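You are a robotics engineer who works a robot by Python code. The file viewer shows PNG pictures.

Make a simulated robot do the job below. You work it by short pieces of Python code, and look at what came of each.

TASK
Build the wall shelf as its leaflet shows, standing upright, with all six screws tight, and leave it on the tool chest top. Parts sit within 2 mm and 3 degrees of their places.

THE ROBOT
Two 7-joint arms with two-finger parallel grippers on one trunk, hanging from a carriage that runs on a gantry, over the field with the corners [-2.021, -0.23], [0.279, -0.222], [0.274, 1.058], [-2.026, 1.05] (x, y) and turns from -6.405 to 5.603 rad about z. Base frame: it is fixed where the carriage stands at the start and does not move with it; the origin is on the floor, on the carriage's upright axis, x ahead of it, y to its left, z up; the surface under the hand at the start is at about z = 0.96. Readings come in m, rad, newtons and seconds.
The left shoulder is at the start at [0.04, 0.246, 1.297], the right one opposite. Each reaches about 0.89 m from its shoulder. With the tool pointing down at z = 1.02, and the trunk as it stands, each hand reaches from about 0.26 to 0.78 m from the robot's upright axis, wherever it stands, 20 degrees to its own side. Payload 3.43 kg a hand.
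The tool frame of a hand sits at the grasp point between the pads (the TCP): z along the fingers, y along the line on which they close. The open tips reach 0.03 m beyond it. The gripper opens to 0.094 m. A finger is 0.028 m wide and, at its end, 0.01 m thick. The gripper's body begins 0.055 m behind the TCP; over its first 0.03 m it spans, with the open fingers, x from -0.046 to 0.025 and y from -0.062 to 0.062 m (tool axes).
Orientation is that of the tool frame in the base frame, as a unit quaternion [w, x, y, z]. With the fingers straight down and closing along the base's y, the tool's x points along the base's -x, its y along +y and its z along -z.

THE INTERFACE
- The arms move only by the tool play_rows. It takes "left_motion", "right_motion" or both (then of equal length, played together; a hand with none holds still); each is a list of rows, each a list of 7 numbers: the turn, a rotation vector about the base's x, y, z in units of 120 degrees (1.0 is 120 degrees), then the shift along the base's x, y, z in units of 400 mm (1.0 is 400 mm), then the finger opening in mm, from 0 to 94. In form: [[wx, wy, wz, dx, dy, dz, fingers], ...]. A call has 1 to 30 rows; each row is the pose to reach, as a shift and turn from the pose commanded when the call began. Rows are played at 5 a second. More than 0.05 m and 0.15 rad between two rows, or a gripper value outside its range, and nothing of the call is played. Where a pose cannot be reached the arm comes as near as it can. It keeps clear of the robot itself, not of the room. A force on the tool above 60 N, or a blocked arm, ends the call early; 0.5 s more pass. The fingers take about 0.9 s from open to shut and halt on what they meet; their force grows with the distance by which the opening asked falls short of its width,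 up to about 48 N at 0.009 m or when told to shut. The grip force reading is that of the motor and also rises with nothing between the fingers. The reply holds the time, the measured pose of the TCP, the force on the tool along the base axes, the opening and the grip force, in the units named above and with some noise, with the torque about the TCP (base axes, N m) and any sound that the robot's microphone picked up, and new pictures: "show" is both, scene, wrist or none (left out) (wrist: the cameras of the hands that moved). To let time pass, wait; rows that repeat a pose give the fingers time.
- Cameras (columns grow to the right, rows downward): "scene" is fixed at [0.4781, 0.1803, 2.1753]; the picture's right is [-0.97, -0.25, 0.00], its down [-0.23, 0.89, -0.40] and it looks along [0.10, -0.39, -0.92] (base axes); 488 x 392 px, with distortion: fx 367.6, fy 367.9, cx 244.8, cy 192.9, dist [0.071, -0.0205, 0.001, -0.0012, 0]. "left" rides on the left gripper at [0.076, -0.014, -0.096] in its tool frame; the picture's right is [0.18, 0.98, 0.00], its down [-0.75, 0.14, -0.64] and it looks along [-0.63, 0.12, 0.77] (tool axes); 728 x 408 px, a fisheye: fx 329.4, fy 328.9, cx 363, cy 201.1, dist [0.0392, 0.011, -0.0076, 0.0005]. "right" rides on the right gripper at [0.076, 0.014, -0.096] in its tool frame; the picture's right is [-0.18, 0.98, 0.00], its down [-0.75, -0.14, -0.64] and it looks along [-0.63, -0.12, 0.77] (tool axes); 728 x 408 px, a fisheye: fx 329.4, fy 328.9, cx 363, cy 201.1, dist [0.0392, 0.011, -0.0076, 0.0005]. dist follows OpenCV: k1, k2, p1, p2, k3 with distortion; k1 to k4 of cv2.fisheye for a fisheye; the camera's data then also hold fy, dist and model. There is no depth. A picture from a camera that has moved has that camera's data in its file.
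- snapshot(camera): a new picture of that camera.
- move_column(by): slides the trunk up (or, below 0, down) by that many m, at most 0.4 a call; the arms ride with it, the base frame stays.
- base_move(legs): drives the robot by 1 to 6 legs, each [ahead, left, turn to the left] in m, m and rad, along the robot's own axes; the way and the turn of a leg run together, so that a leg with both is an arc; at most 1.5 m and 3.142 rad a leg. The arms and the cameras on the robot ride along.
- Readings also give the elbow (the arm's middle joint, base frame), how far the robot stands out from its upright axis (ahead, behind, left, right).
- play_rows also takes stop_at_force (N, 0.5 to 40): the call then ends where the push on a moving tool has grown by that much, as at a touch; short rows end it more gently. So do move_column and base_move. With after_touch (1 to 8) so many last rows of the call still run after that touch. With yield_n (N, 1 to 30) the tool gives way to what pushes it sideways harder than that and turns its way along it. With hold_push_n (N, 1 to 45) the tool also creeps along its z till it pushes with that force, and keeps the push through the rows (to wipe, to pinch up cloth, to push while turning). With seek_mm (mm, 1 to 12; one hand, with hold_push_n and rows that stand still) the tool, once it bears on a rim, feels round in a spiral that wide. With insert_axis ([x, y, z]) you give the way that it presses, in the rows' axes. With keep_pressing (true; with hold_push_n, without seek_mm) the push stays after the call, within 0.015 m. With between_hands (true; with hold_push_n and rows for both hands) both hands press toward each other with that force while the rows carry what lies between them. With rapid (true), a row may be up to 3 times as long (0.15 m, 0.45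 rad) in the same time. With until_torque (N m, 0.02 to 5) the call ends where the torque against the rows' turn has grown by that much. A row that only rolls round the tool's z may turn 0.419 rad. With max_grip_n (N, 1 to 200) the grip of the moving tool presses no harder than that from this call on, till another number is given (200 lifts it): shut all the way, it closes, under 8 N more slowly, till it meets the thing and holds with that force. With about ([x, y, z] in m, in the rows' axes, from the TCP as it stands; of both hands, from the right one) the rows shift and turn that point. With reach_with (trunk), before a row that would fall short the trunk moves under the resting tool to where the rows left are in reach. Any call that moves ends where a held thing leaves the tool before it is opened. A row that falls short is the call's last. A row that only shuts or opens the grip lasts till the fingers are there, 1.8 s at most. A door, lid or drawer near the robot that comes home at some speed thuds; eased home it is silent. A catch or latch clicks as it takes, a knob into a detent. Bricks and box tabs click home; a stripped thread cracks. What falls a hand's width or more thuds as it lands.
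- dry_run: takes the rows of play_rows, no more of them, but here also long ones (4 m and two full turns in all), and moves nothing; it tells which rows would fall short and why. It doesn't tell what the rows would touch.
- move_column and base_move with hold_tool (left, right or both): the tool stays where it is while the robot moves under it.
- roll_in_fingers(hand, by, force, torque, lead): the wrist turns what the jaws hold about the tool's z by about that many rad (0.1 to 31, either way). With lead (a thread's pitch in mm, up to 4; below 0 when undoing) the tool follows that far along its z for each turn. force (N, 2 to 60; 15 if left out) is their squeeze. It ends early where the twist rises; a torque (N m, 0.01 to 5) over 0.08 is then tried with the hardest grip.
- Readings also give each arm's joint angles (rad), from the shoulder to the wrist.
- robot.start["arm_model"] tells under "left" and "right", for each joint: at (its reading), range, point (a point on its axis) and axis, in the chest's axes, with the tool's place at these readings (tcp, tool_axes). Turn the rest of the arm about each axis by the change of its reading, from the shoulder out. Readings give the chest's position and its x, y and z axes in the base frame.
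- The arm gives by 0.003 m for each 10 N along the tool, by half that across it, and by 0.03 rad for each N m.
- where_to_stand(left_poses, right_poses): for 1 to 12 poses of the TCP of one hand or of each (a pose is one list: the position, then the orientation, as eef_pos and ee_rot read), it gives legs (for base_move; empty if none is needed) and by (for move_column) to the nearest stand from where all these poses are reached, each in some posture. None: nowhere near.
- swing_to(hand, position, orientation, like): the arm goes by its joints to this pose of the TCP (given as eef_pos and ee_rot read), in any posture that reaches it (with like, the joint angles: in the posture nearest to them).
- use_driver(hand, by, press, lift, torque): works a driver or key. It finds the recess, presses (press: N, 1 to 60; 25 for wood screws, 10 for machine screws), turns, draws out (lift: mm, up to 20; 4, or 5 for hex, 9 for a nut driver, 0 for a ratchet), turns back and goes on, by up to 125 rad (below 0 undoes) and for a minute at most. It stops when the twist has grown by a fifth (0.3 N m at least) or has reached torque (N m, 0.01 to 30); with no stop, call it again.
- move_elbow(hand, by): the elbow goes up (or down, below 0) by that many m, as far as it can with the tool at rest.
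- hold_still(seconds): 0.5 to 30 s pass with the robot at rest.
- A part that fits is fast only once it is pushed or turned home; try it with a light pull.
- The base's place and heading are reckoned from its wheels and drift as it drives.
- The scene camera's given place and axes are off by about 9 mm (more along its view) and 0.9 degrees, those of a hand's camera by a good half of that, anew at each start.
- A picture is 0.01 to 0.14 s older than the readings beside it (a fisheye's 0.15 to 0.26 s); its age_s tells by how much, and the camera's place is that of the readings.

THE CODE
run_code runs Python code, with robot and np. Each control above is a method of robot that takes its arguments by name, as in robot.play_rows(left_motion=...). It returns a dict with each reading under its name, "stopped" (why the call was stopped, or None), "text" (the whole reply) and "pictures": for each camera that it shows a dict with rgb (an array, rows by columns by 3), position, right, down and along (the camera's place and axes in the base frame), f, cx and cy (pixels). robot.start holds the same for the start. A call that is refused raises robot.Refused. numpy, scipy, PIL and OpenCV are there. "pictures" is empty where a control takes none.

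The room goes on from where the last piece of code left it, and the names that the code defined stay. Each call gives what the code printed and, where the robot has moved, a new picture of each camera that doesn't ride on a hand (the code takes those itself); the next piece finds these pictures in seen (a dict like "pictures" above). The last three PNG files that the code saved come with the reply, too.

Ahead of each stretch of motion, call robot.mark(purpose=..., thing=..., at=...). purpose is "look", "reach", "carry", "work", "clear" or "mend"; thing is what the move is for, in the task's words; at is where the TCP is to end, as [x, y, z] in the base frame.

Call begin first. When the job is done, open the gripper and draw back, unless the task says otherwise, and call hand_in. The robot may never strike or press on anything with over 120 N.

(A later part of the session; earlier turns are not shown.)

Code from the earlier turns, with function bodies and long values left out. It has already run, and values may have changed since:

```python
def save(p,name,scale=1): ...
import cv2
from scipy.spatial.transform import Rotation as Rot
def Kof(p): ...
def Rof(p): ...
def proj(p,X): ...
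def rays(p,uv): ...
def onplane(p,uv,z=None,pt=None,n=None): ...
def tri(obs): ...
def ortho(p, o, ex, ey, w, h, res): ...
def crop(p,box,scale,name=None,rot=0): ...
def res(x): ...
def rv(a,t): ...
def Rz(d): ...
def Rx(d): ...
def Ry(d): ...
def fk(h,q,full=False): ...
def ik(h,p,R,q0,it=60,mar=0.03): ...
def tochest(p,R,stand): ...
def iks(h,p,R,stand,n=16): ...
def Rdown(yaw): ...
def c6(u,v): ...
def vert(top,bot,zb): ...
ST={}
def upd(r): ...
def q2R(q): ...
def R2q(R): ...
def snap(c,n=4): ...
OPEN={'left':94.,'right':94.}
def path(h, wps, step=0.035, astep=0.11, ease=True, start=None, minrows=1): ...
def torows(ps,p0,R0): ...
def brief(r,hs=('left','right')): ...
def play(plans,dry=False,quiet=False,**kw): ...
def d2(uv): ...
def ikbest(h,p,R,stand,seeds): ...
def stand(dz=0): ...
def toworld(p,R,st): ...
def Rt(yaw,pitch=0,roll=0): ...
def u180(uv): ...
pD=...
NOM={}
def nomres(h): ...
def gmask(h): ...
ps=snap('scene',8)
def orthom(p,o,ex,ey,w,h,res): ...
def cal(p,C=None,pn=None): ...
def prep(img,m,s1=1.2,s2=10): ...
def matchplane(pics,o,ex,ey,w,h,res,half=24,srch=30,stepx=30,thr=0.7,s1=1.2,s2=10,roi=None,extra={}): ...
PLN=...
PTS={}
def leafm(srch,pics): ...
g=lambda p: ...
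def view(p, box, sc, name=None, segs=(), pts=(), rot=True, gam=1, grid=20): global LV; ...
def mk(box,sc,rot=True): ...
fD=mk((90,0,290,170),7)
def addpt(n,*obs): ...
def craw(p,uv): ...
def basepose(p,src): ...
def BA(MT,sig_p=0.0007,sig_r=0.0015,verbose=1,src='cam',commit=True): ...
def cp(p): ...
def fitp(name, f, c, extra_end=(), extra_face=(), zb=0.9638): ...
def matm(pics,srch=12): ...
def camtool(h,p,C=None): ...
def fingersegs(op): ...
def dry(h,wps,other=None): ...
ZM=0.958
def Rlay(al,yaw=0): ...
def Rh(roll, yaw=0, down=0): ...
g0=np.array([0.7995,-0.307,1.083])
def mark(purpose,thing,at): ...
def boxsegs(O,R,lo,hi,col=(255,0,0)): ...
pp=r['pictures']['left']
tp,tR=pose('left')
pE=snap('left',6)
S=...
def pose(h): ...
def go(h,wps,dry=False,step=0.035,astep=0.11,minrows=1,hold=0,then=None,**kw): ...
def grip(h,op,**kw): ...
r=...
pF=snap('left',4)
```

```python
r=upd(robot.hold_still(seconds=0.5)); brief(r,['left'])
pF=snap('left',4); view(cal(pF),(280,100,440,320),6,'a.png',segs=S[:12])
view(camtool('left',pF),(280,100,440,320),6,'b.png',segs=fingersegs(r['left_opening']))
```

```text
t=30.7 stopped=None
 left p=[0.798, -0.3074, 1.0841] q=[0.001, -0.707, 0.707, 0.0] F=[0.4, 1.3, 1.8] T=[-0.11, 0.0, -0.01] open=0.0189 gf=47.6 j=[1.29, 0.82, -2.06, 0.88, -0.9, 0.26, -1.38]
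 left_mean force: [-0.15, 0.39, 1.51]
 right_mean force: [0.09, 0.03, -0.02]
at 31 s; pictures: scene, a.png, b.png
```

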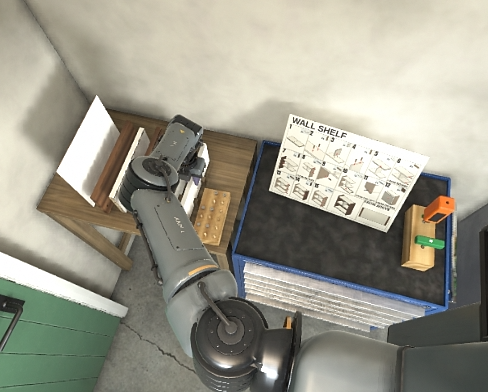

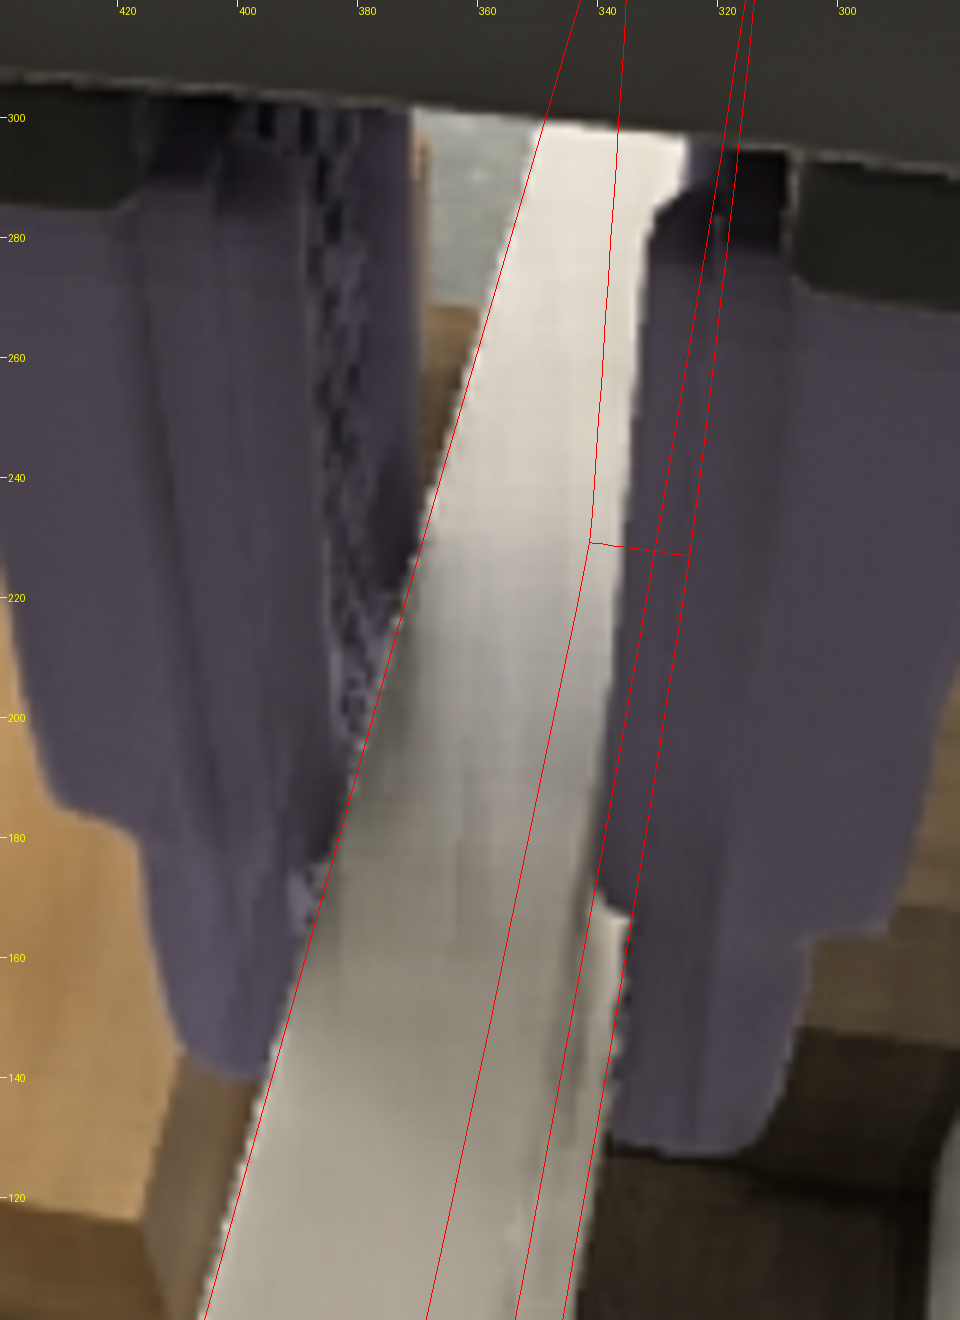

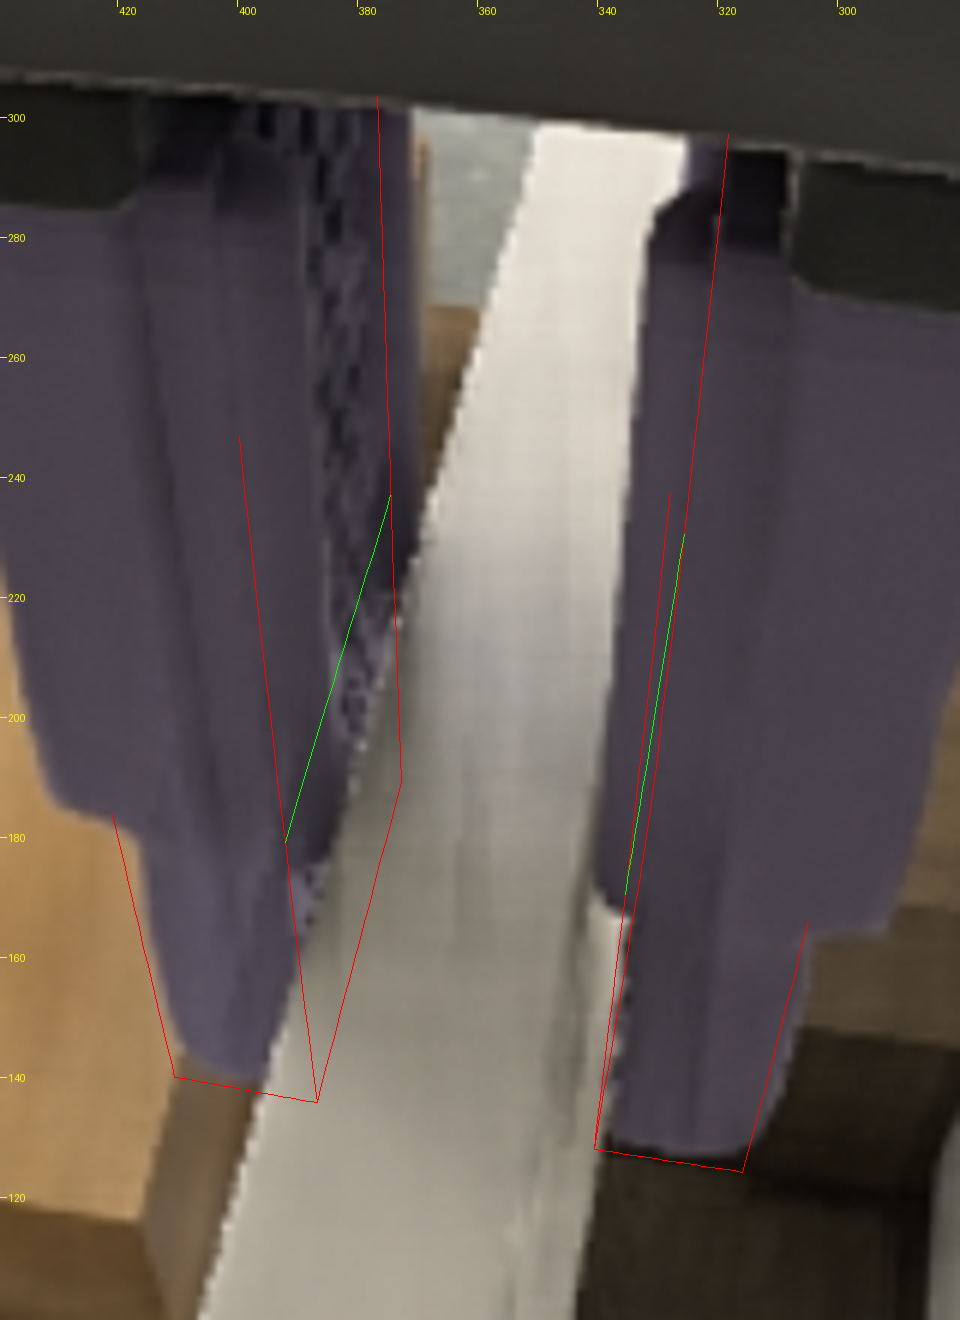

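```python
g1=g0+[0,0,.007]
mark('mend','middle shelf',g1)
tp,tR=pose('left')
r=play({'left':[(tp,tR,25),(g1,Rt(90),25),(g1,Rt(90),25),(g1,Rt(90),0)]})
print(pose('left')[0])
pF=snap('left',4); view(cal(pF),(280,100,440,320),6,'a.png',segs=S[:12])
```

```text
t=32.9 stopped=None
 left p=[0.799, -0.3084, 1.0904] q=[0.001, 0.709, -0.705, 0.0] F=[0.7, -0.7, -0.1] T=[0.0, -0.1, -0.01] open=0.015 gf=48.3 j=[1.3, 0.83, -2.05, 0.9, -0.91, 0.25, -1.38]
 left_mean force: [0.18, 0.15, -0.03]
 right_mean force: [-0.02, -0.1, -0.01]
 left joints allow a turn about the tool's z of: [1.92, -6.283]
[ 0.7991 -0.3072  1.0896]
at 33 s; pictures: scene, a.png
```

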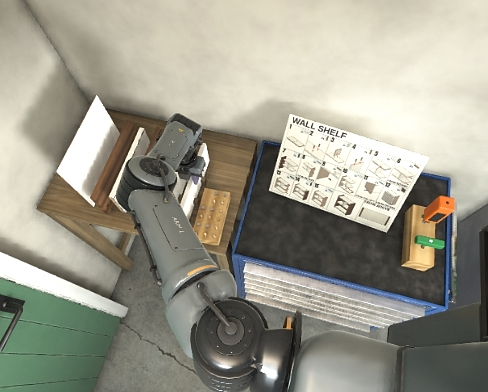

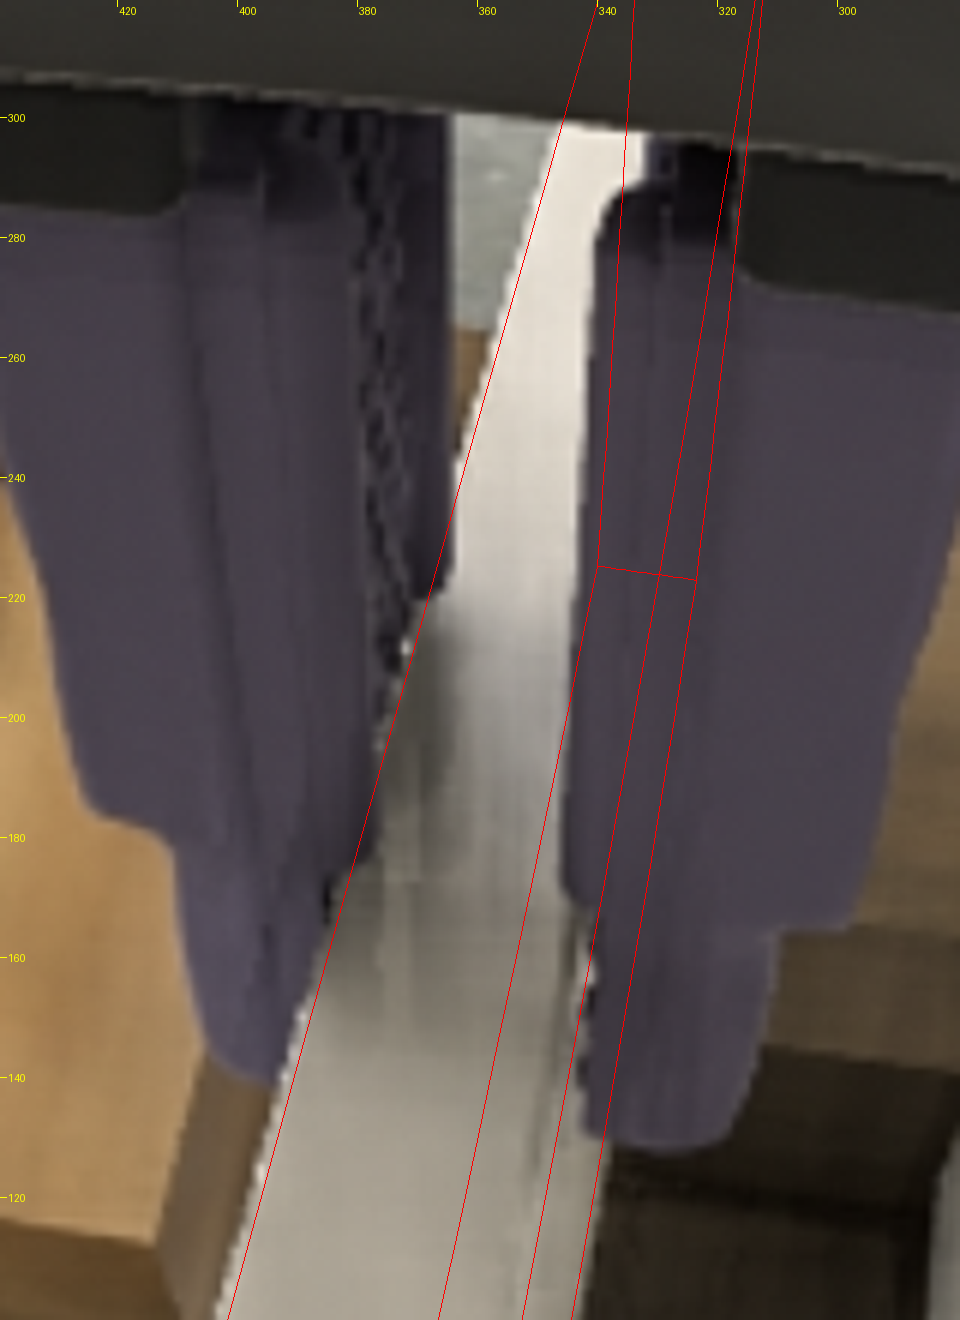

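```python
OBS={}
def obox(n,O,R,lo,hi): OBS[n]=(np.array(O,float),np.array(R),np.array(lo,float),np.array(hi,float))
I3=np.eye(3); Z3=np.zeros(3)
obox('mat',Z3,I3,(-.06,-.58,0.3),(.617,-.119,ZM)); obox('rimF',Z3,I3,(-.06,-.127,.9),(.617,-.119,.970)); obox('rimL',Z3,I3,(.61,-.58,.9),(.617,-.119,.970))
obox('handles',Z3,I3,(0,-.12,.3),(.57,-.08,.925)); obox('table',Z3,I3,(.635,-.58,.9),(1.31,-.115,.959)); obox('wall',Z3,I3,(-1,-.9,0),(2,-.59,3))
o,ex,ey=PLN['leaf']; obox('leaflet',o,np.array([ex,ey,np.cross(ex,ey)]).T,(0,0,0),(.43,.305,.02))
obox('block',(.717,-.2265,.959),Rz(2.8),(-.045,-.09,0),(.045,.09,.060)); obox('comb',Z3,I3,(.775,-.35,.95),(1.15,-.26,1.0))
obox('holder',Z3,I3,(.012,-.40,.95),(.08,-.224,1.032)); obox('tkey',Z3,I3,(0,-.29,1.03),(.078,-.262,1.10)); obox('driver',Z3,I3,(.005,-.38,1.03),(.065,-.315,1.19))
for n,x,L_,Hh in (('div',.8545,.1175,.117),('top',.909,.264,.13),('s1',.964,.3,.13),('bot',1.019,.264,.13),('s2',1.074,.3,.13)): obox(n,(x,-.3055,.9638),I3,(-.0075,-L_/2,0),(.0075,L_/2,Hh))
obox('back',(1.128,-.3055,.9638),I3,(-.002,-.138,0),(.002,.138,.262))
def bpts(lo,hi,d=0.012):
    g=[np.linspace(a,b,max(2,int(np.ceil((b-a)/d))+1)) for a,b in zip(lo,hi)]; X=np.stack(np.meshgrid(*g),-1).reshape(-1,3)
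    return X[(np.isclose(X,lo)|np.isclose(X,hi)).any(1)]
def handpts(h,op):
    o=op/2000; sg=-1 if h=='left' else 1
    D=dict(tip=np.vstack([bpts((-.014,o,0),(.014,o+.01,.03)),bpts((-.014,-o-.01,0),(.014,-o,.03))]),fing=np.vstack([bpts((-.014,o,-.045),(.014,o+.016,0)),bpts((-.014,-o-.016,-.045),(.014,-o,0)),bpts((-.02,o,-.055),(.02,o+.02,-.045)),bpts((-.02,-o-.02,-.055),(.02,-o,-.045))]),
      body=bpts((-.046,-.062,-.135),(.027,.062,-.055)),cam=bpts((.03,sg*.014-.025,-.14),(.105,sg*.014+.025,-.08)),wrist=bpts((-.05,-.05,-.25),(.05,.05,-.135),.02))
    return D
HELD={'left':None,'right':None}   # points in the tool frame
def sdist(X,ob):
    O,R,lo,hi=ob; q=(X-O)@R; d=np.maximum(lo-q,q-hi); return (np.linalg.norm(np.maximum(d,0),axis=1)+np.minimum(d.max(1),0)).min()
def check(h,pl_,lim=0.02,skip=(),other=None):
    res={}; obs={k:v for k,v in OBS.items() if k not in skip}
    if other is not None:
        h2,(p2,R2),op2=other
        for k,X in handpts(h2,op2).items():
            if k in('body','cam','wrist','fing'): obs[h2+'.'+k]=(p2,R2,X.min(0),X.max(0))
    for i,(p,R,op) in enumerate(pl_):
        D=handpts(h,max(op,15) if HELD[h] is not None else op)
        if HELD[h] is not None: D['held']=HELD[h]
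        for k,X in D.items():
            Xw=X@R.T+p
            for n,ob in obs.items():
                d=sdist(Xw,ob)
                if d<lim and d<res.get((k,n),(9,))[0]: res[(k,n)]=(round(float(d),4),i)
    print('rows',len(pl_),'close:',res)
HELD['left']=bpts((-.132,-.0075,.009),(.132,.0075,.126))
XD=0.34; YF=-0.292
def laypose(al): 
    R=Rlay(al,180); return np.array([XD,YF,ZM+0.0005])-R@np.array([0,-.0075,.126]),R
lp,lR=laypose(22); print(lp)
wp=[(g1+[0,0,.075],Rt(90),0),((0.69,-0.27,1.20),Rt(100),0),((0.54,-0.21,1.18),Rx(-30)@Rt(145),0),((0.38,-0.175,1.09),Rx(-60)@Rt(175),0),(lp+[0,0,.02],lR,0)]
PL=path('left',wp,step=0.03,astep=0.10); check('left',PL); play({'left':PL},dry=True)
```

```text
[ 0.34   -0.178   1.0127]
rows 27 close: {('held', 'comb'): (-0.0201, 0)}
dry(27 rows): every row is in reach
at 33 s; pictures: scene
```

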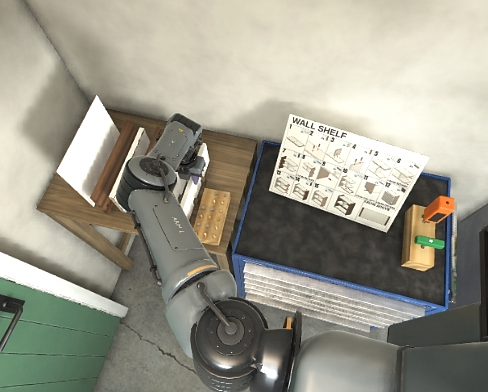

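```python
mark('carry','middle shelf',lp)
r=play({'left':PL+[PL[-1]]})
pG=snap('left',4); tp,tR=pose('left'); print(tp,lp)
view(cal(pG),(0,0,728,408),2,'a.png',segs=boxsegs(tp,tR,(-.132,-.0075,.009),(.132,.0075,.126)))
pr4=snap('right',4); view(cal(pr4),(430,0,728,170),5,'b.png',segs=boxsegs(tp,tR,(-.132,-.0075,.009),(.132,.0075,.126)))
```

```text
t=38.9 stopped=None
 left p=[0.3391, -0.1775, 1.0325] q=[0.557, 0.831, 0.001, 0.0] F=[0.2, -0.2, -2.8] T=[0.2, 0.02, 0.01] open=0.015 gf=48.1 j=[0.25, 0.31, -1.7, 1.34, 1.32, -0.56, -0.92]
 left joints allow a turn about the tool's z of: [2.094, -4.712]
[ 0.3401 -0.1762  1.031 ] [ 0.34   -0.178   1.0127]
at 39 s; pictures: scene, a.png, b.png
```

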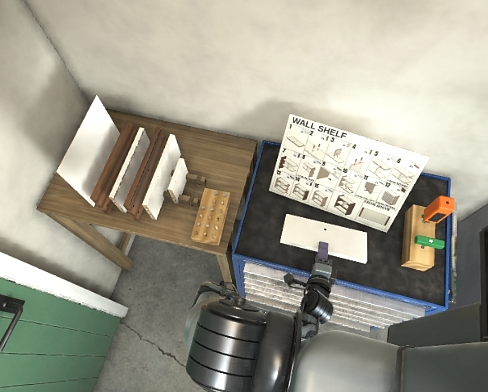

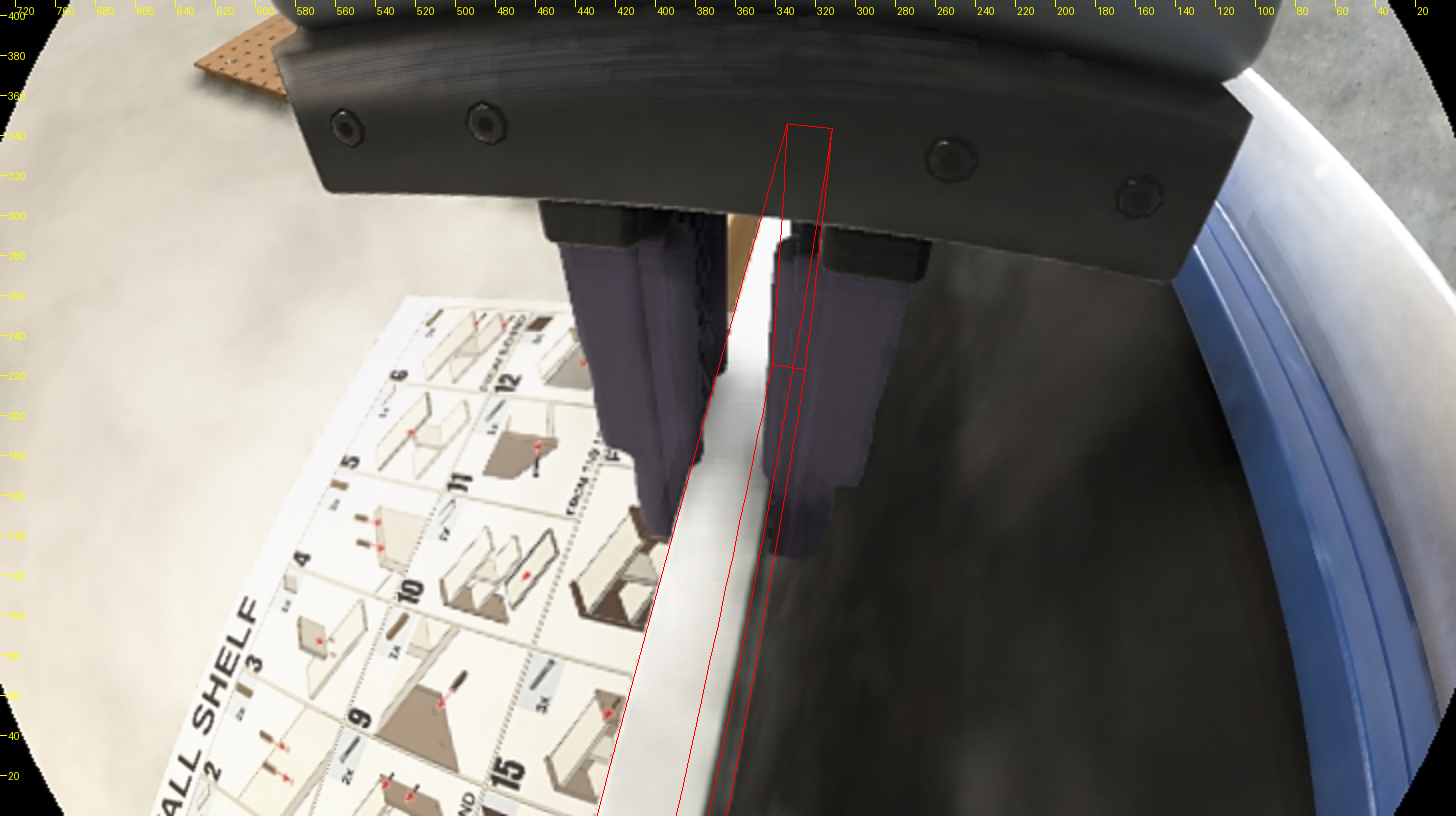

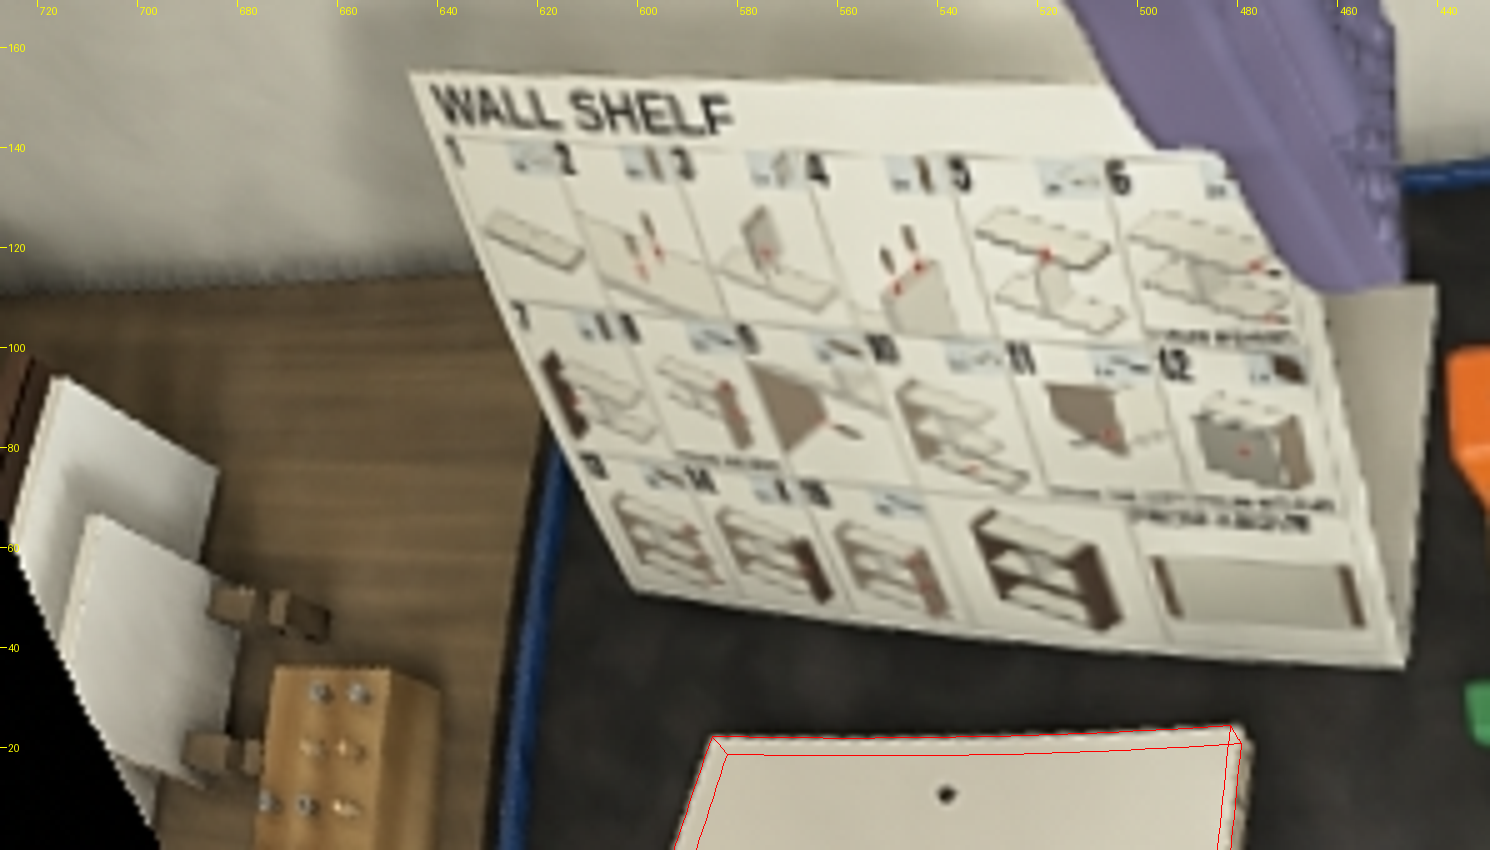

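```python
r=go('left',[(lp+[0,0,-.002],lR,0)],step=0.005,stop_at_force=2.0)
tp,tR=pose('left'); fe=tp+tR@np.array([0,-.0075,.126]); print(tp,fe)
```

```text
t=40.7 stopped=None
 left p=[0.3388, -0.1792, 1.0119] q=[0.563, 0.826, 0.0, -0.001] F=[-0.5, 0.0, -1.3] T=[-0.05, 0.24, 0.04] open=0.015 gf=47.5 j=[0.2, 0.27, -1.63, 1.23, 1.26, -0.47, -0.87]
 left joints allow a turn about the tool's z of: [2.443, -4.538]
[ 0.3405 -0.1788  1.0111] [ 0.3401 -0.2934  0.9582]
at 41 s; pictures: scene
```

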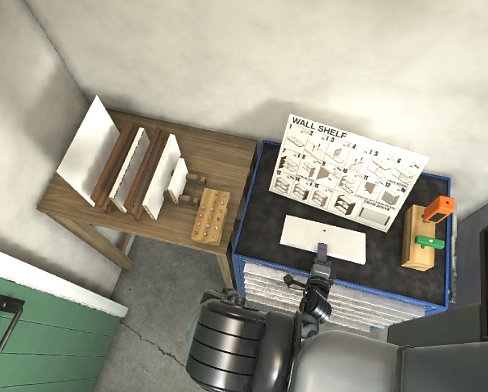

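```python
HELD['left']=None
R30=Rlay(30,180); a=np.array([XD,-0.179,1.0018])
PL=[(tp,tR,38)]
OPEN['left']=38
PL+=path('left',[(a,R30,40)],step=0.006,astep=0.05,ease=False,start=(tp,tR))
PL+=path('left',[(a+[0,.026,0],R30,40)],step=0.009,ease=False,start=(a,R30))
PL+=[(a+[0,.036,.014],R30,40),(a+[0,.042,.04],Rlay(36,180),36)]
check('left',PL,lim=0.01)
mark('clear','middle shelf',PL[-1][0])
r=play({'left':PL})
pr4=snap('right',4); view(cal(pr4),(430,0,728,170),5,'b.png')
ps2=snap('scene',4); view(ps2,(260,190,400,290),8,'a.png',rot=False)
```

```text
rows 9 close: {('tip', 'mat'): (0.0028, 3), ('fing', 'rimF'): (0.0062, 6)}
t=43.8 stopped=None
 left p=[0.3372, -0.1376, 1.0428] q=[0.452, 0.892, -0.001, 0.001] F=[-0.1, 0.2, -0.1] T=[0.0, 0.02, 0.0] open=0.0364 gf=0.0 j=[0.17, 0.4, -1.59, 1.62, 1.24, -0.74, -1.09]
 left joints allow a turn about the tool's z of: [2.094, -4.712]
at 44 s; pictures: scene, b.png, a.png
```

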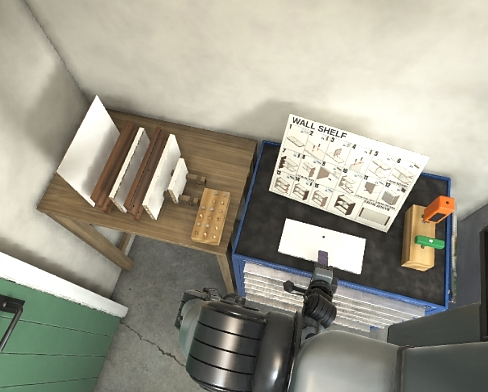

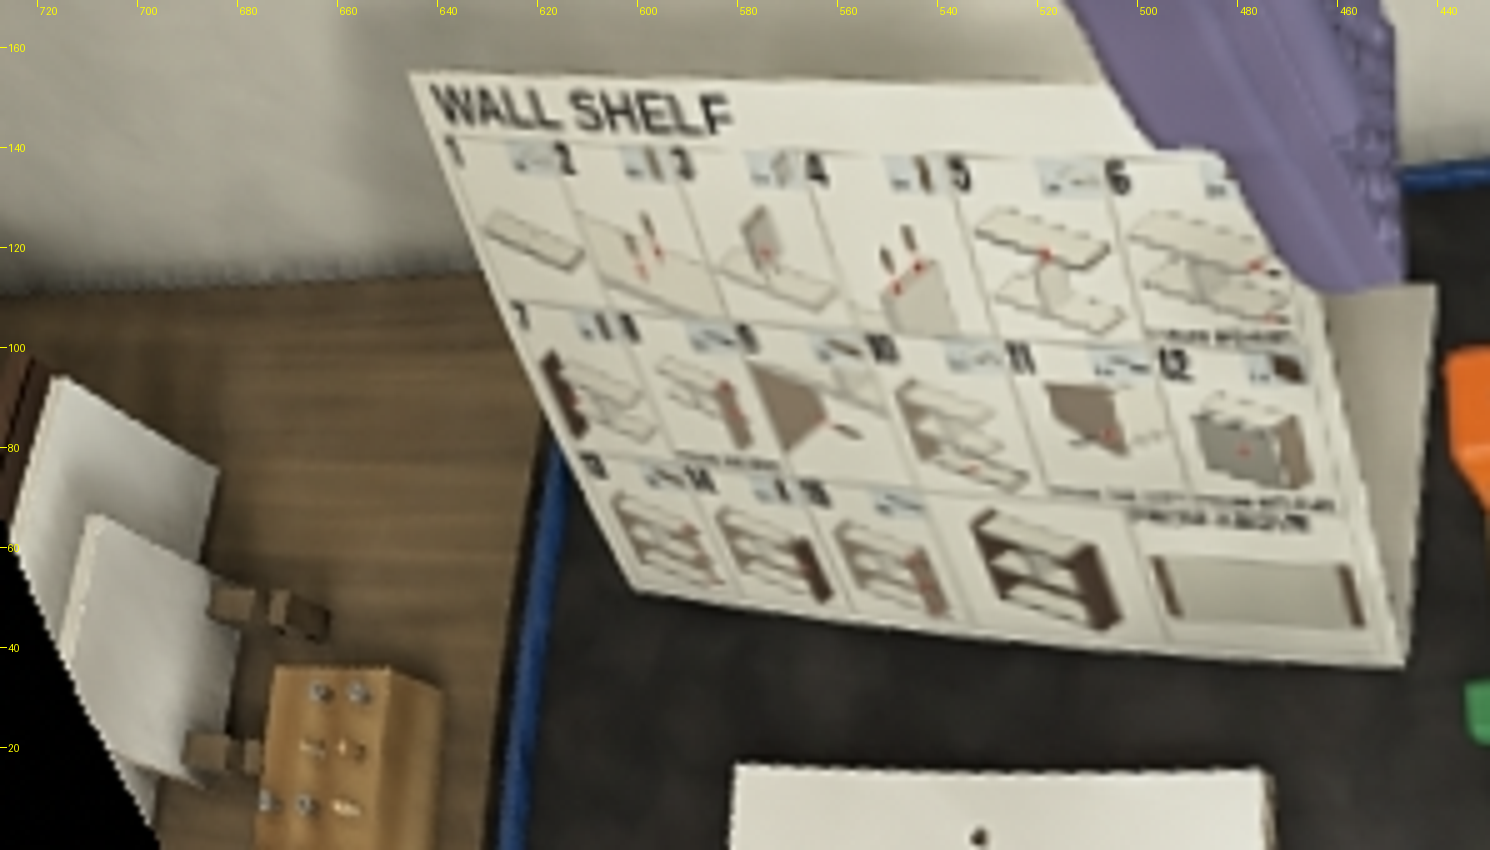

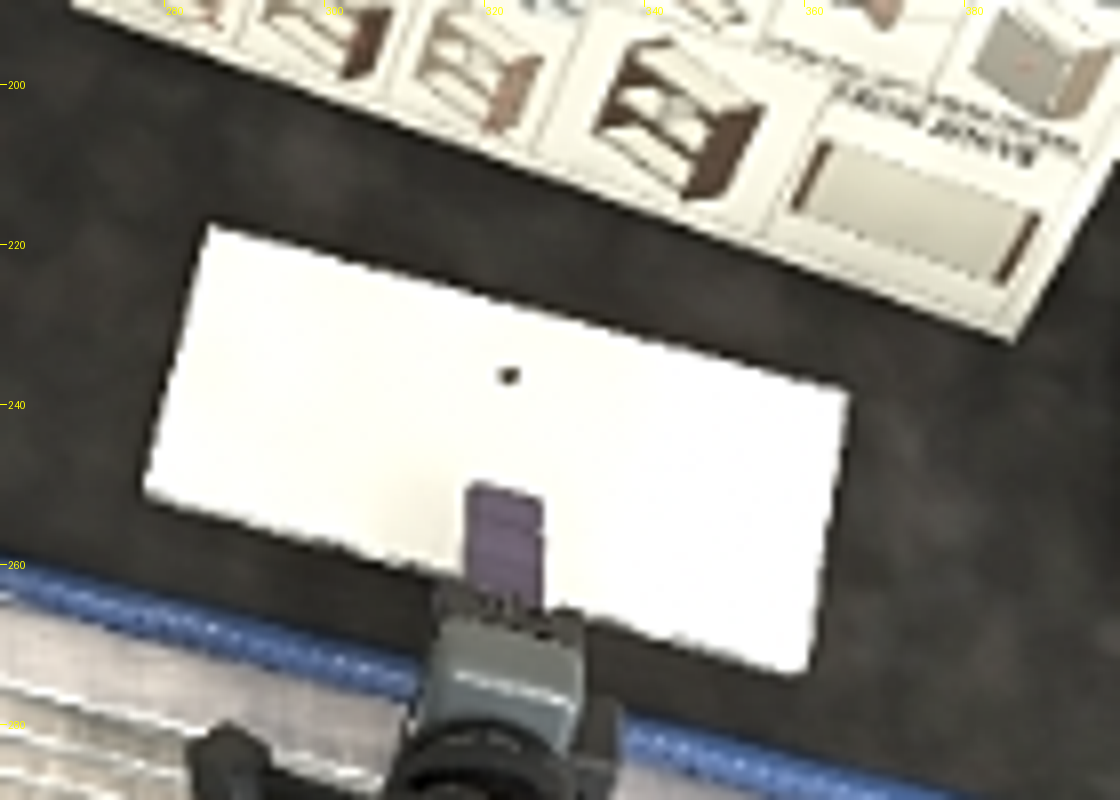

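```python
pH=snap('left',6); view(cal(pH),(0,0,728,408),2,'a.png')
def blk(c,r): return np.array([0.7155,-0.182,0])+Rz(2.8)@np.array([(c-1)*.03,-(r-1)*.03,0])
cD=cp(pD)
for (c,r_),top,base in [((0,0),(1200,768),(1150,828)),((1,0),(1027,805),(978,868)),((2,0),(833,842),(782,908)),((0,1),(1086,598),(1044,660))]:
    b_=blk(c,r_); B=onplane(cD,fD(*base),1.003)[0]; v=rays(cD,fD(*top))[0]; o=cD['position']; t=((b_[:2]-o[:2])@v[:2])/(v[:2]@v[:2]); print(b_,B,o+t*v)
cs=cp(ps); cs['rgb']=ps2['rgb']; f=mk((260,190,400,290),8,False)
for uv in [(210,224),(850,393),(807,677),(143,490),(510,376)]: print(onplane(cs,f(*uv),0.973))
```

```text
[ 0.6841 -0.1535  0.    ] [ 0.6831 -0.1545  1.003 ] [ 0.684  -0.1534  1.0164]
[ 0.714 -0.152  0.   ] [ 0.7132 -0.1526  1.003 ] [ 0.7138 -0.1517  1.0164]
[ 0.744  -0.1506  0.    ] [ 0.7437 -0.1506  1.003 ] [ 0.7436 -0.15    1.0164]
[ 0.6855 -0.1835  0.    ] [ 0.6841 -0.1845  1.003 ] [ 0.6854 -0.1833  1.0166]
[[ 0.47   -0.2862  0.973 ]]
[[ 0.2002 -0.2785  0.973 ]]
[[ 0.2034 -0.1576  0.973 ]]
[[ 0.473  -0.1659  0.973 ]]
[[ 0.3359 -0.251   0.973 ]]
at 44 s; pictures: a.png
```

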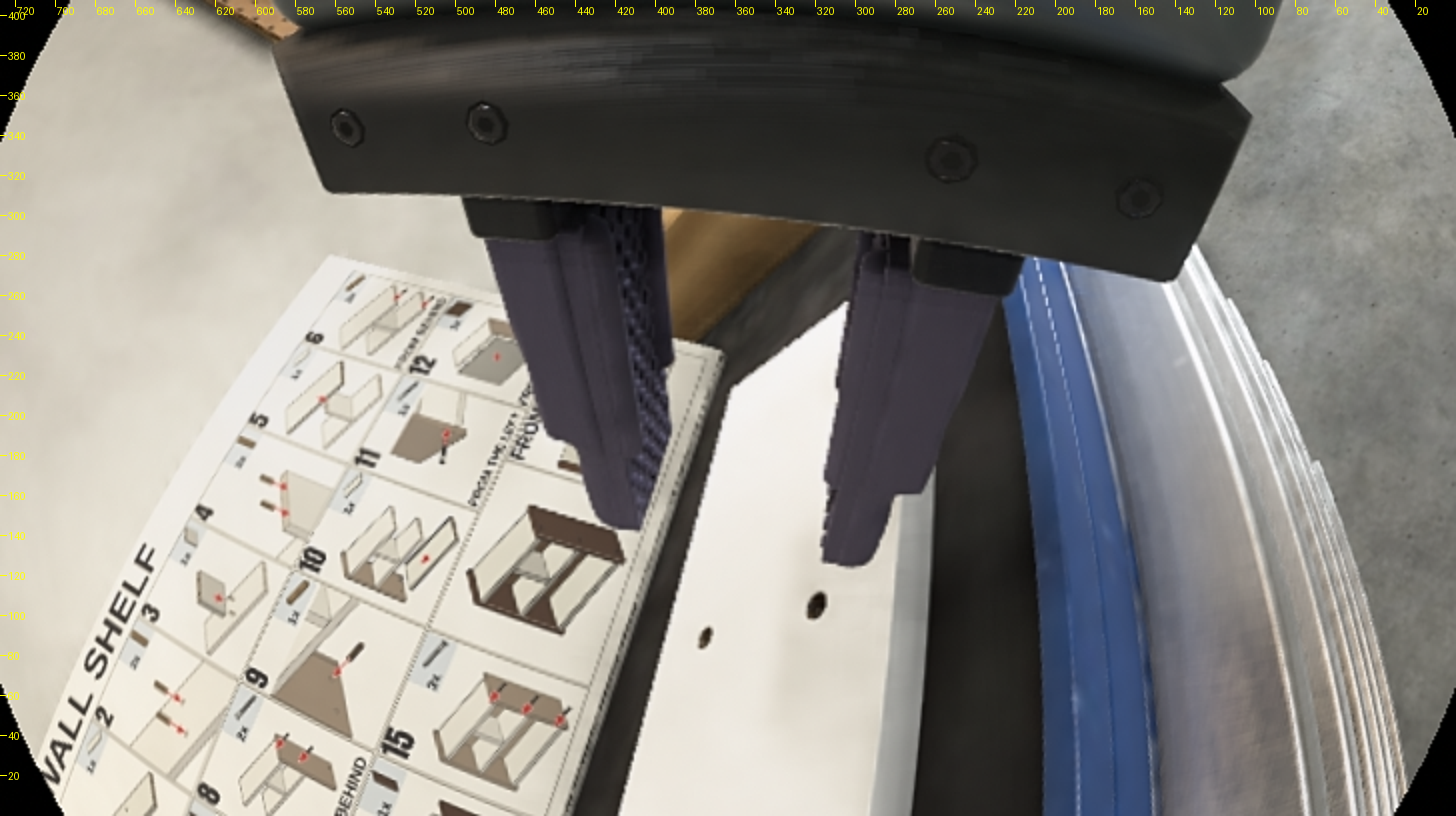

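```python
def blob(p,X,n=(0,0,1),rad=0.007,res=0.0001,dark=True,name=None,frac=0.5):
    n=np.array(n,float); ex=np.cross([0,1.,0],n) if abs(n[1])<.9 else np.cross([0,0,1.],n); ex/=np.linalg.norm(ex); ey=np.cross(ex,n)
    X=np.array(X,float)
    for it in range(3):
        im=ortho(p,X-ex*rad-ey*rad,ex,ey,2*rad,2*rad,res); g=im.astype(float).mean(2); H,W=g.shape
        yy,xx=np.mgrid[:H,:W]; rr=np.hypot(xx-rad/res,yy-rad/res)*res
        bg=np.median(g[(rr>rad*.8)&(rr<rad)]); fg=np.percentile(g[rr<rad*.8],15 if dark else 85)
        m=((g-bg)/(fg-bg)>frac)&(rr<rad)
        nl,lab,stt,cen=cv2.connectedComponentsWithStats(m.astype(np.uint8)); k=1+np.argmax(stt[1:,4])
        cnt=cv2.findContours((lab==k).astype(np.uint8),cv2.RETR_EXTERNAL,cv2.CHAIN_APPROX_NONE)[0][0]; hull=cv2.convexHull(cnt); M=cv2.moments(hull)
        c=np.array([M['m10'],M['m01']])/M['m00']; X=X+ex*(c[0]*res-rad)+ey*(c[1]*res-rad)
    return X,2*np.sqrt(M['m00']/np.pi)*res
cH=cal(pH)
for uv in [(706,637),(817,605)]:
    X=onplane(cH,mk((0,0,728,408),2)(*uv),0.973)[0]; print(blob(cH,X))
ZD=1.0175
def dgrasp(c,r,dep=0.012): return blk(c,r)+[0,0,ZD-dep+0.03]
gd=dgrasp(0,0)
wp=[((0.45,-0.15,1.11),Rlay(65,180),28),((0.62,-0.153,1.10),Rt(180),20),(gd+[0,0,.03],Rt(180),20)]
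PL=path('left',wp); check('left',PL); d=play({'left':PL},dry=True)
if 'short' not in d['text']:
    mark('reach','dowel',gd)
    r=play({'left':PL+[PL[-1]]})
    pI=snap('left',6); print(pose('left')[0],gd)
    def cyl(X,z0,z1,rad=.004,col=(255,0,0),n=12):
        a=np.linspace(0,2*np.pi,n+1); P_=np.c_[X[0]+rad*np.cos(a),X[1]+rad*np.sin(a)]
        return [((*P_[i],z),(*P_[i+1],z),col) for z in (z0,z1) for i in range(n)]
    view(cal(pI),(230,0,490,200),5,'a.png',segs=sum([cyl(blk(c,r_),1.003,ZD) for c,r_ in[(0,0),(1,0),(0,1),(2,0),(0,2)]],[]))
```

```text
(array([ 0.3354, -0.2508,  0.973 ]), np.float64(0.00800035948653788))
(array([ 0.3369, -0.1934,  0.973 ]), np.float64(0.008242962350077305))
rows 13 close: {('tip', 'block'): (0.0165, 12)}
dry(13 rows): every row is in reach
t=48.1 stopped=None
 left p=[0.6848, -0.1539, 1.0652] q=[0.003, 1.0, 0.002, 0.0] F=[-0.2, 0.5, 0.0] T=[0.02, 0.03, 0.01] open=0.0202 gf=0.1 j=[-0.07, -0.08, 0.58, 1.75, -0.31, -1.65, -1.84]
 left joints allow a turn about the tool's z of: [1.92, -6.109]
[ 0.6855 -0.1541  1.0662] [ 0.6841 -0.1535  1.0355]
at 48 s; pictures: scene, a.png
```

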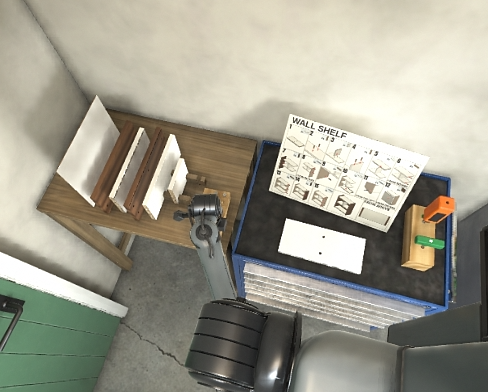

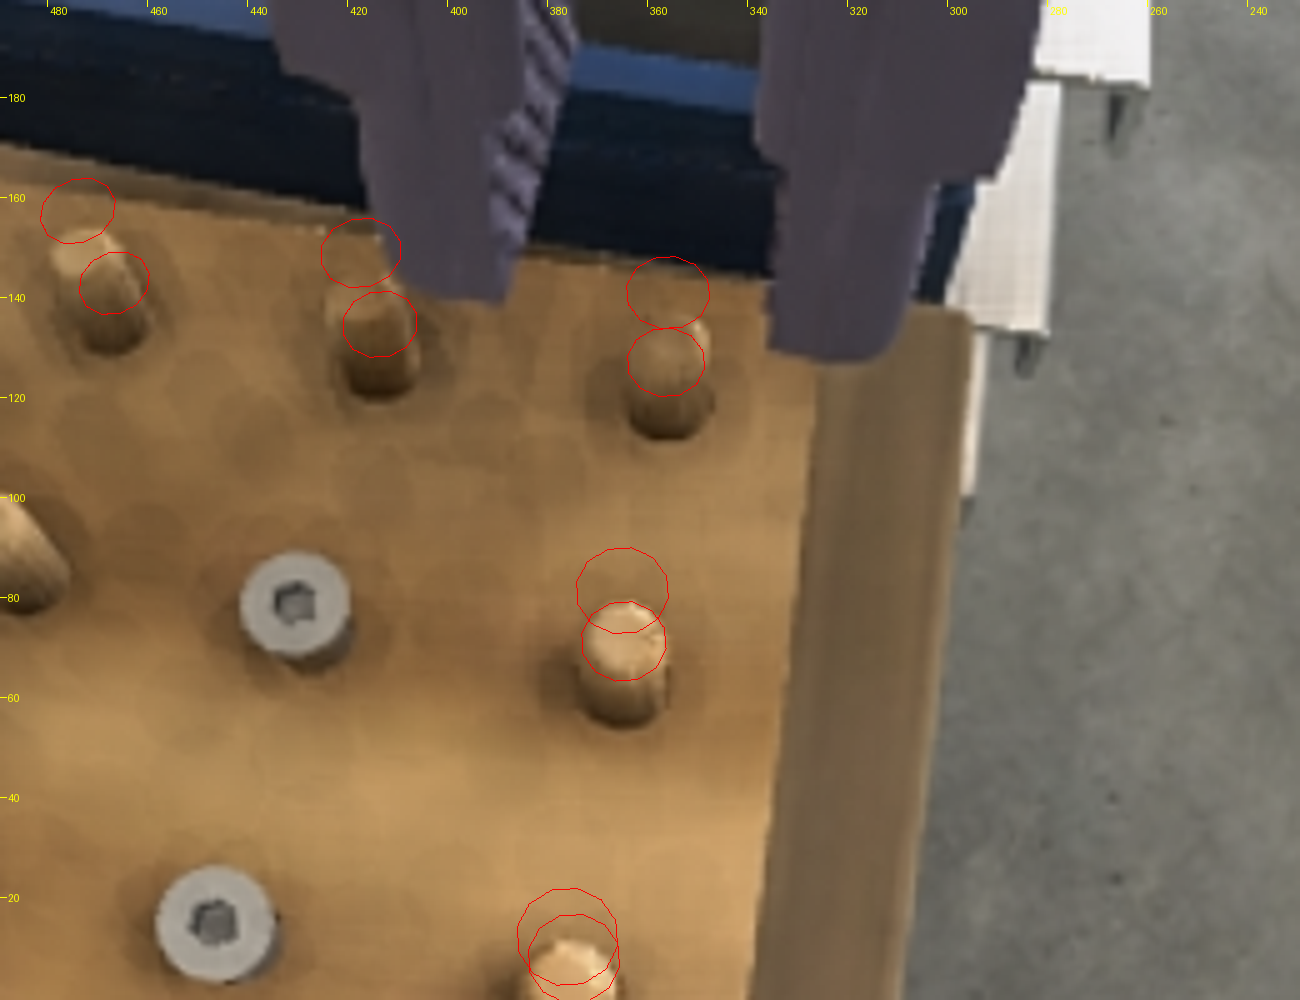

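```python
r=upd(robot.hold_still(seconds=0.5)); brief(r,['left'])
pI2=snap('left',6); print(pose('left')[0],pI2['position']-pI['position'],pI['age_s'],pI2['age_s'])
print(cv2.phaseCorrelate(g(pI)[0:110,330:490],g(pI2)[0:110,330:490]))
view(cal(pI2),(0,0,728,408),2,'a.png',segs=sum([cyl(blk(c,r_),1.003,ZD) for c,r_ in[(0,0),(1,0),(0,1),(2,0),(0,2),(0,4),(1,4)]],[])+boxsegs(np.array([.717,-.2265,.959]),Rz(2.8),(-.045,-.09,0),(.045,.09,.044)))
print(ST['chest position'],ST['chest axes'])
```

```text
t=48.6 stopped=None
 left p=[0.6846, -0.1536, 1.0652] q=[0.003, 1.0, 0.002, 0.001] F=[0.8, -0.1, 0.7] T=[-0.03, 0.01, 0.01] open=0.0202 gf=0.2 j=[-0.07, -0.08, 0.57, 1.75, -0.31, -1.65, -1.84]
 left_mean force: [0.08, 0.16, -0.06]
 right_mean force: [-0.03, -0.02, 0.04]
[ 0.6849 -0.1536  1.065 ] [-0.001   0.0008 -0.0009] 0.205 0.181
((-3.783092457704825, 10.35608527696472), 0.6911649278799693)
[0.268, 0.2005, 1.597] [[0.0081, -1.0, 0.0], [1.0, 0.0081, 0.0], [0.0, 0.0, 1.0]]
at 49 s; pictures: scene, a.png
```

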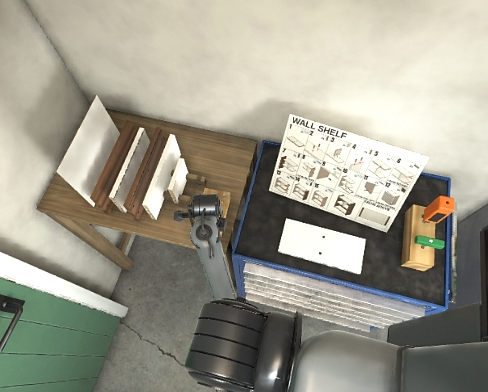

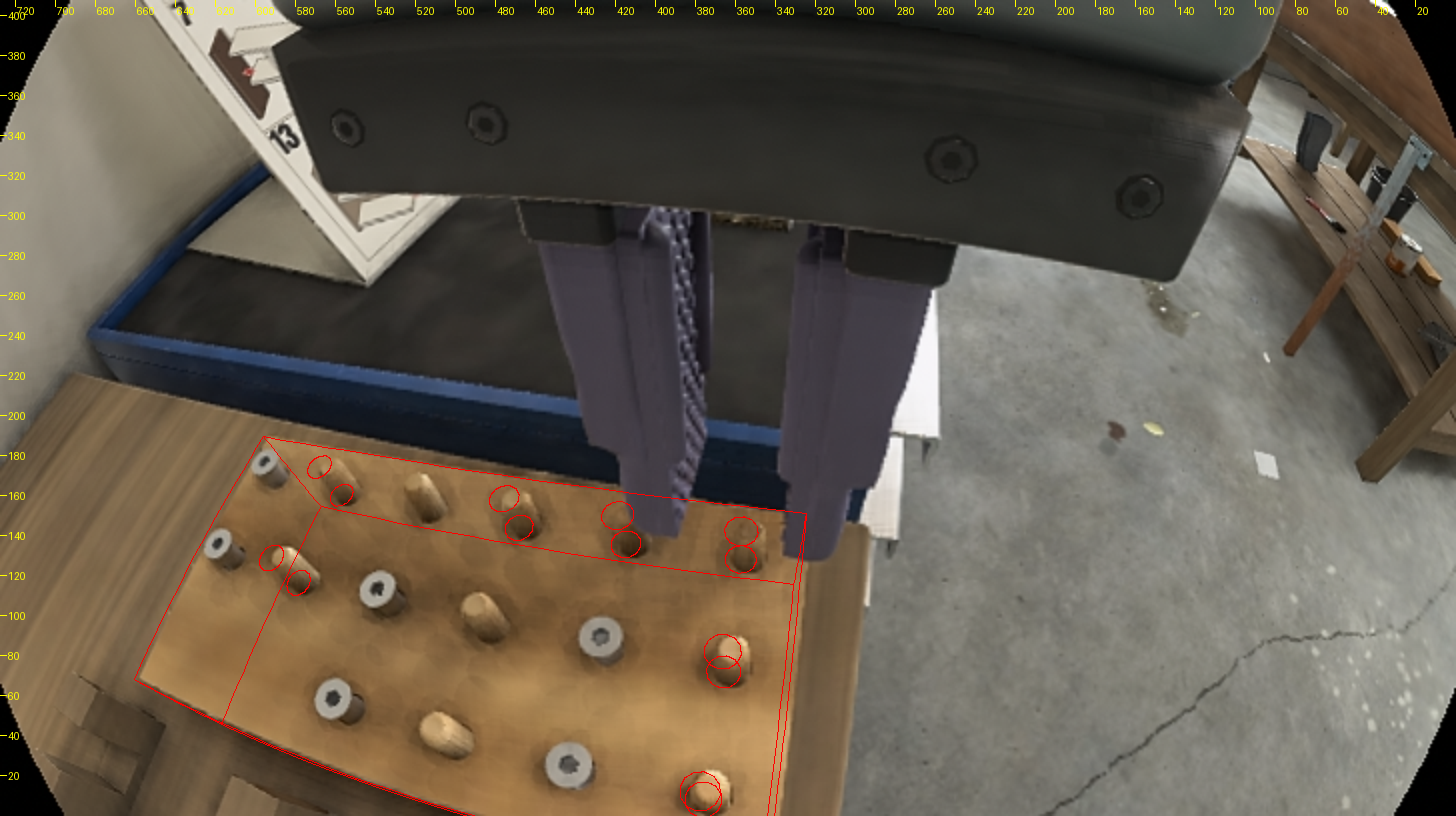

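```python
def chan(p,k):
    q=dict(p); q['rgb']=np.repeat(p['rgb'][...,k:k+1],3,2); return q
def headc(p,X,z=1.0105):
    X=np.array([X[0],X[1],z]); rad=0.009; res=0.0001; ex=np.array([1.,0,0]); ey=np.array([0,-1.,0])
    for it in range(3):
        g_=ortho(p,X-ex*rad-ey*rad,ex,ey,2*rad,2*rad,res)[...,2].astype(float)
        fg=np.percentile(g_,88); bg=np.percentile(g_,40); m=g_>bg+0.6*(fg-bg)
        nl,lab,stt,cen=cv2.connectedComponentsWithStats(m.astype(np.uint8)); k=1+np.argmax(stt[1:,4])
        cnt=cv2.findContours((lab==k).astype(np.uint8),cv2.RETR_EXTERNAL,cv2.CHAIN_APPROX_NONE)[0][0]; M=cv2.moments(cv2.convexHull(cnt))
        X=X+ex*(M['m10']/M['m00']*res-rad)+ey*(M['m01']/M['m00']*res-rad)
    return X,2*np.sqrt(M['m00']/np.pi)*res
SC={'s11':(1,1),'s21':(2,1),'s13':(1,3),'s23':(2,3),'s05':(0,5),'s15':(1,5)}
for n,(c,r_) in SC.items():
    X,dm=headc(cal(pI2),blk(c,r_)); print(n,X,round(dm,4),(X-blk(c,r_))[:2]*1000)
    PTS[n]=[o for o in PTS[n] if o[0]!=pI2['id']]+[(pI2['id'],proj(cal(pI2),X)[0])]
for n in ('s05','s15','s23'):
    X,dm=headc(cal(pE),blk(*SC[n])); print('E',n,X,round(dm,4),(X-blk(*SC[n]))[:2]*1000)
    if n!='s23': PTS[n]=[o for o in PTS[n] if o[0]!=pE['id']]+[(pE['id'],proj(cal(pE),X)[0])]
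```

```text
s11 [ 0.7139 -0.1805  1.0105] 0.0098 [-1.5835  1.4684]
s21 [ 0.7441 -0.1791  1.0105] 0.0099 [-1.3949  1.3878]
s13 [ 0.7167 -0.2409  1.0105] 0.0099 [-1.7684  1.0481]
s23 [ 0.7468 -0.2396  1.0105] 0.0099 [-1.5777  0.8758]
s05 [ 0.6892 -0.3024  1.0105] 0.0099 [-2.181   0.8729]
s15 [ 0.7194 -0.3013  1.0105] 0.0098 [-1.9557  0.5185]
E s05 [ 0.6921 -0.2985  1.0105] 0.0099 [0.7049 4.8256]
E s15 [ 0.7222 -0.2972  1.0105] 0.0099 [0.804  4.6876]
E s23 [ 0.7611 -0.2371  1.0105] 0.0141 [12.7484  3.34  ]
at 49 s; pictures: none, as the robot has not moved
```

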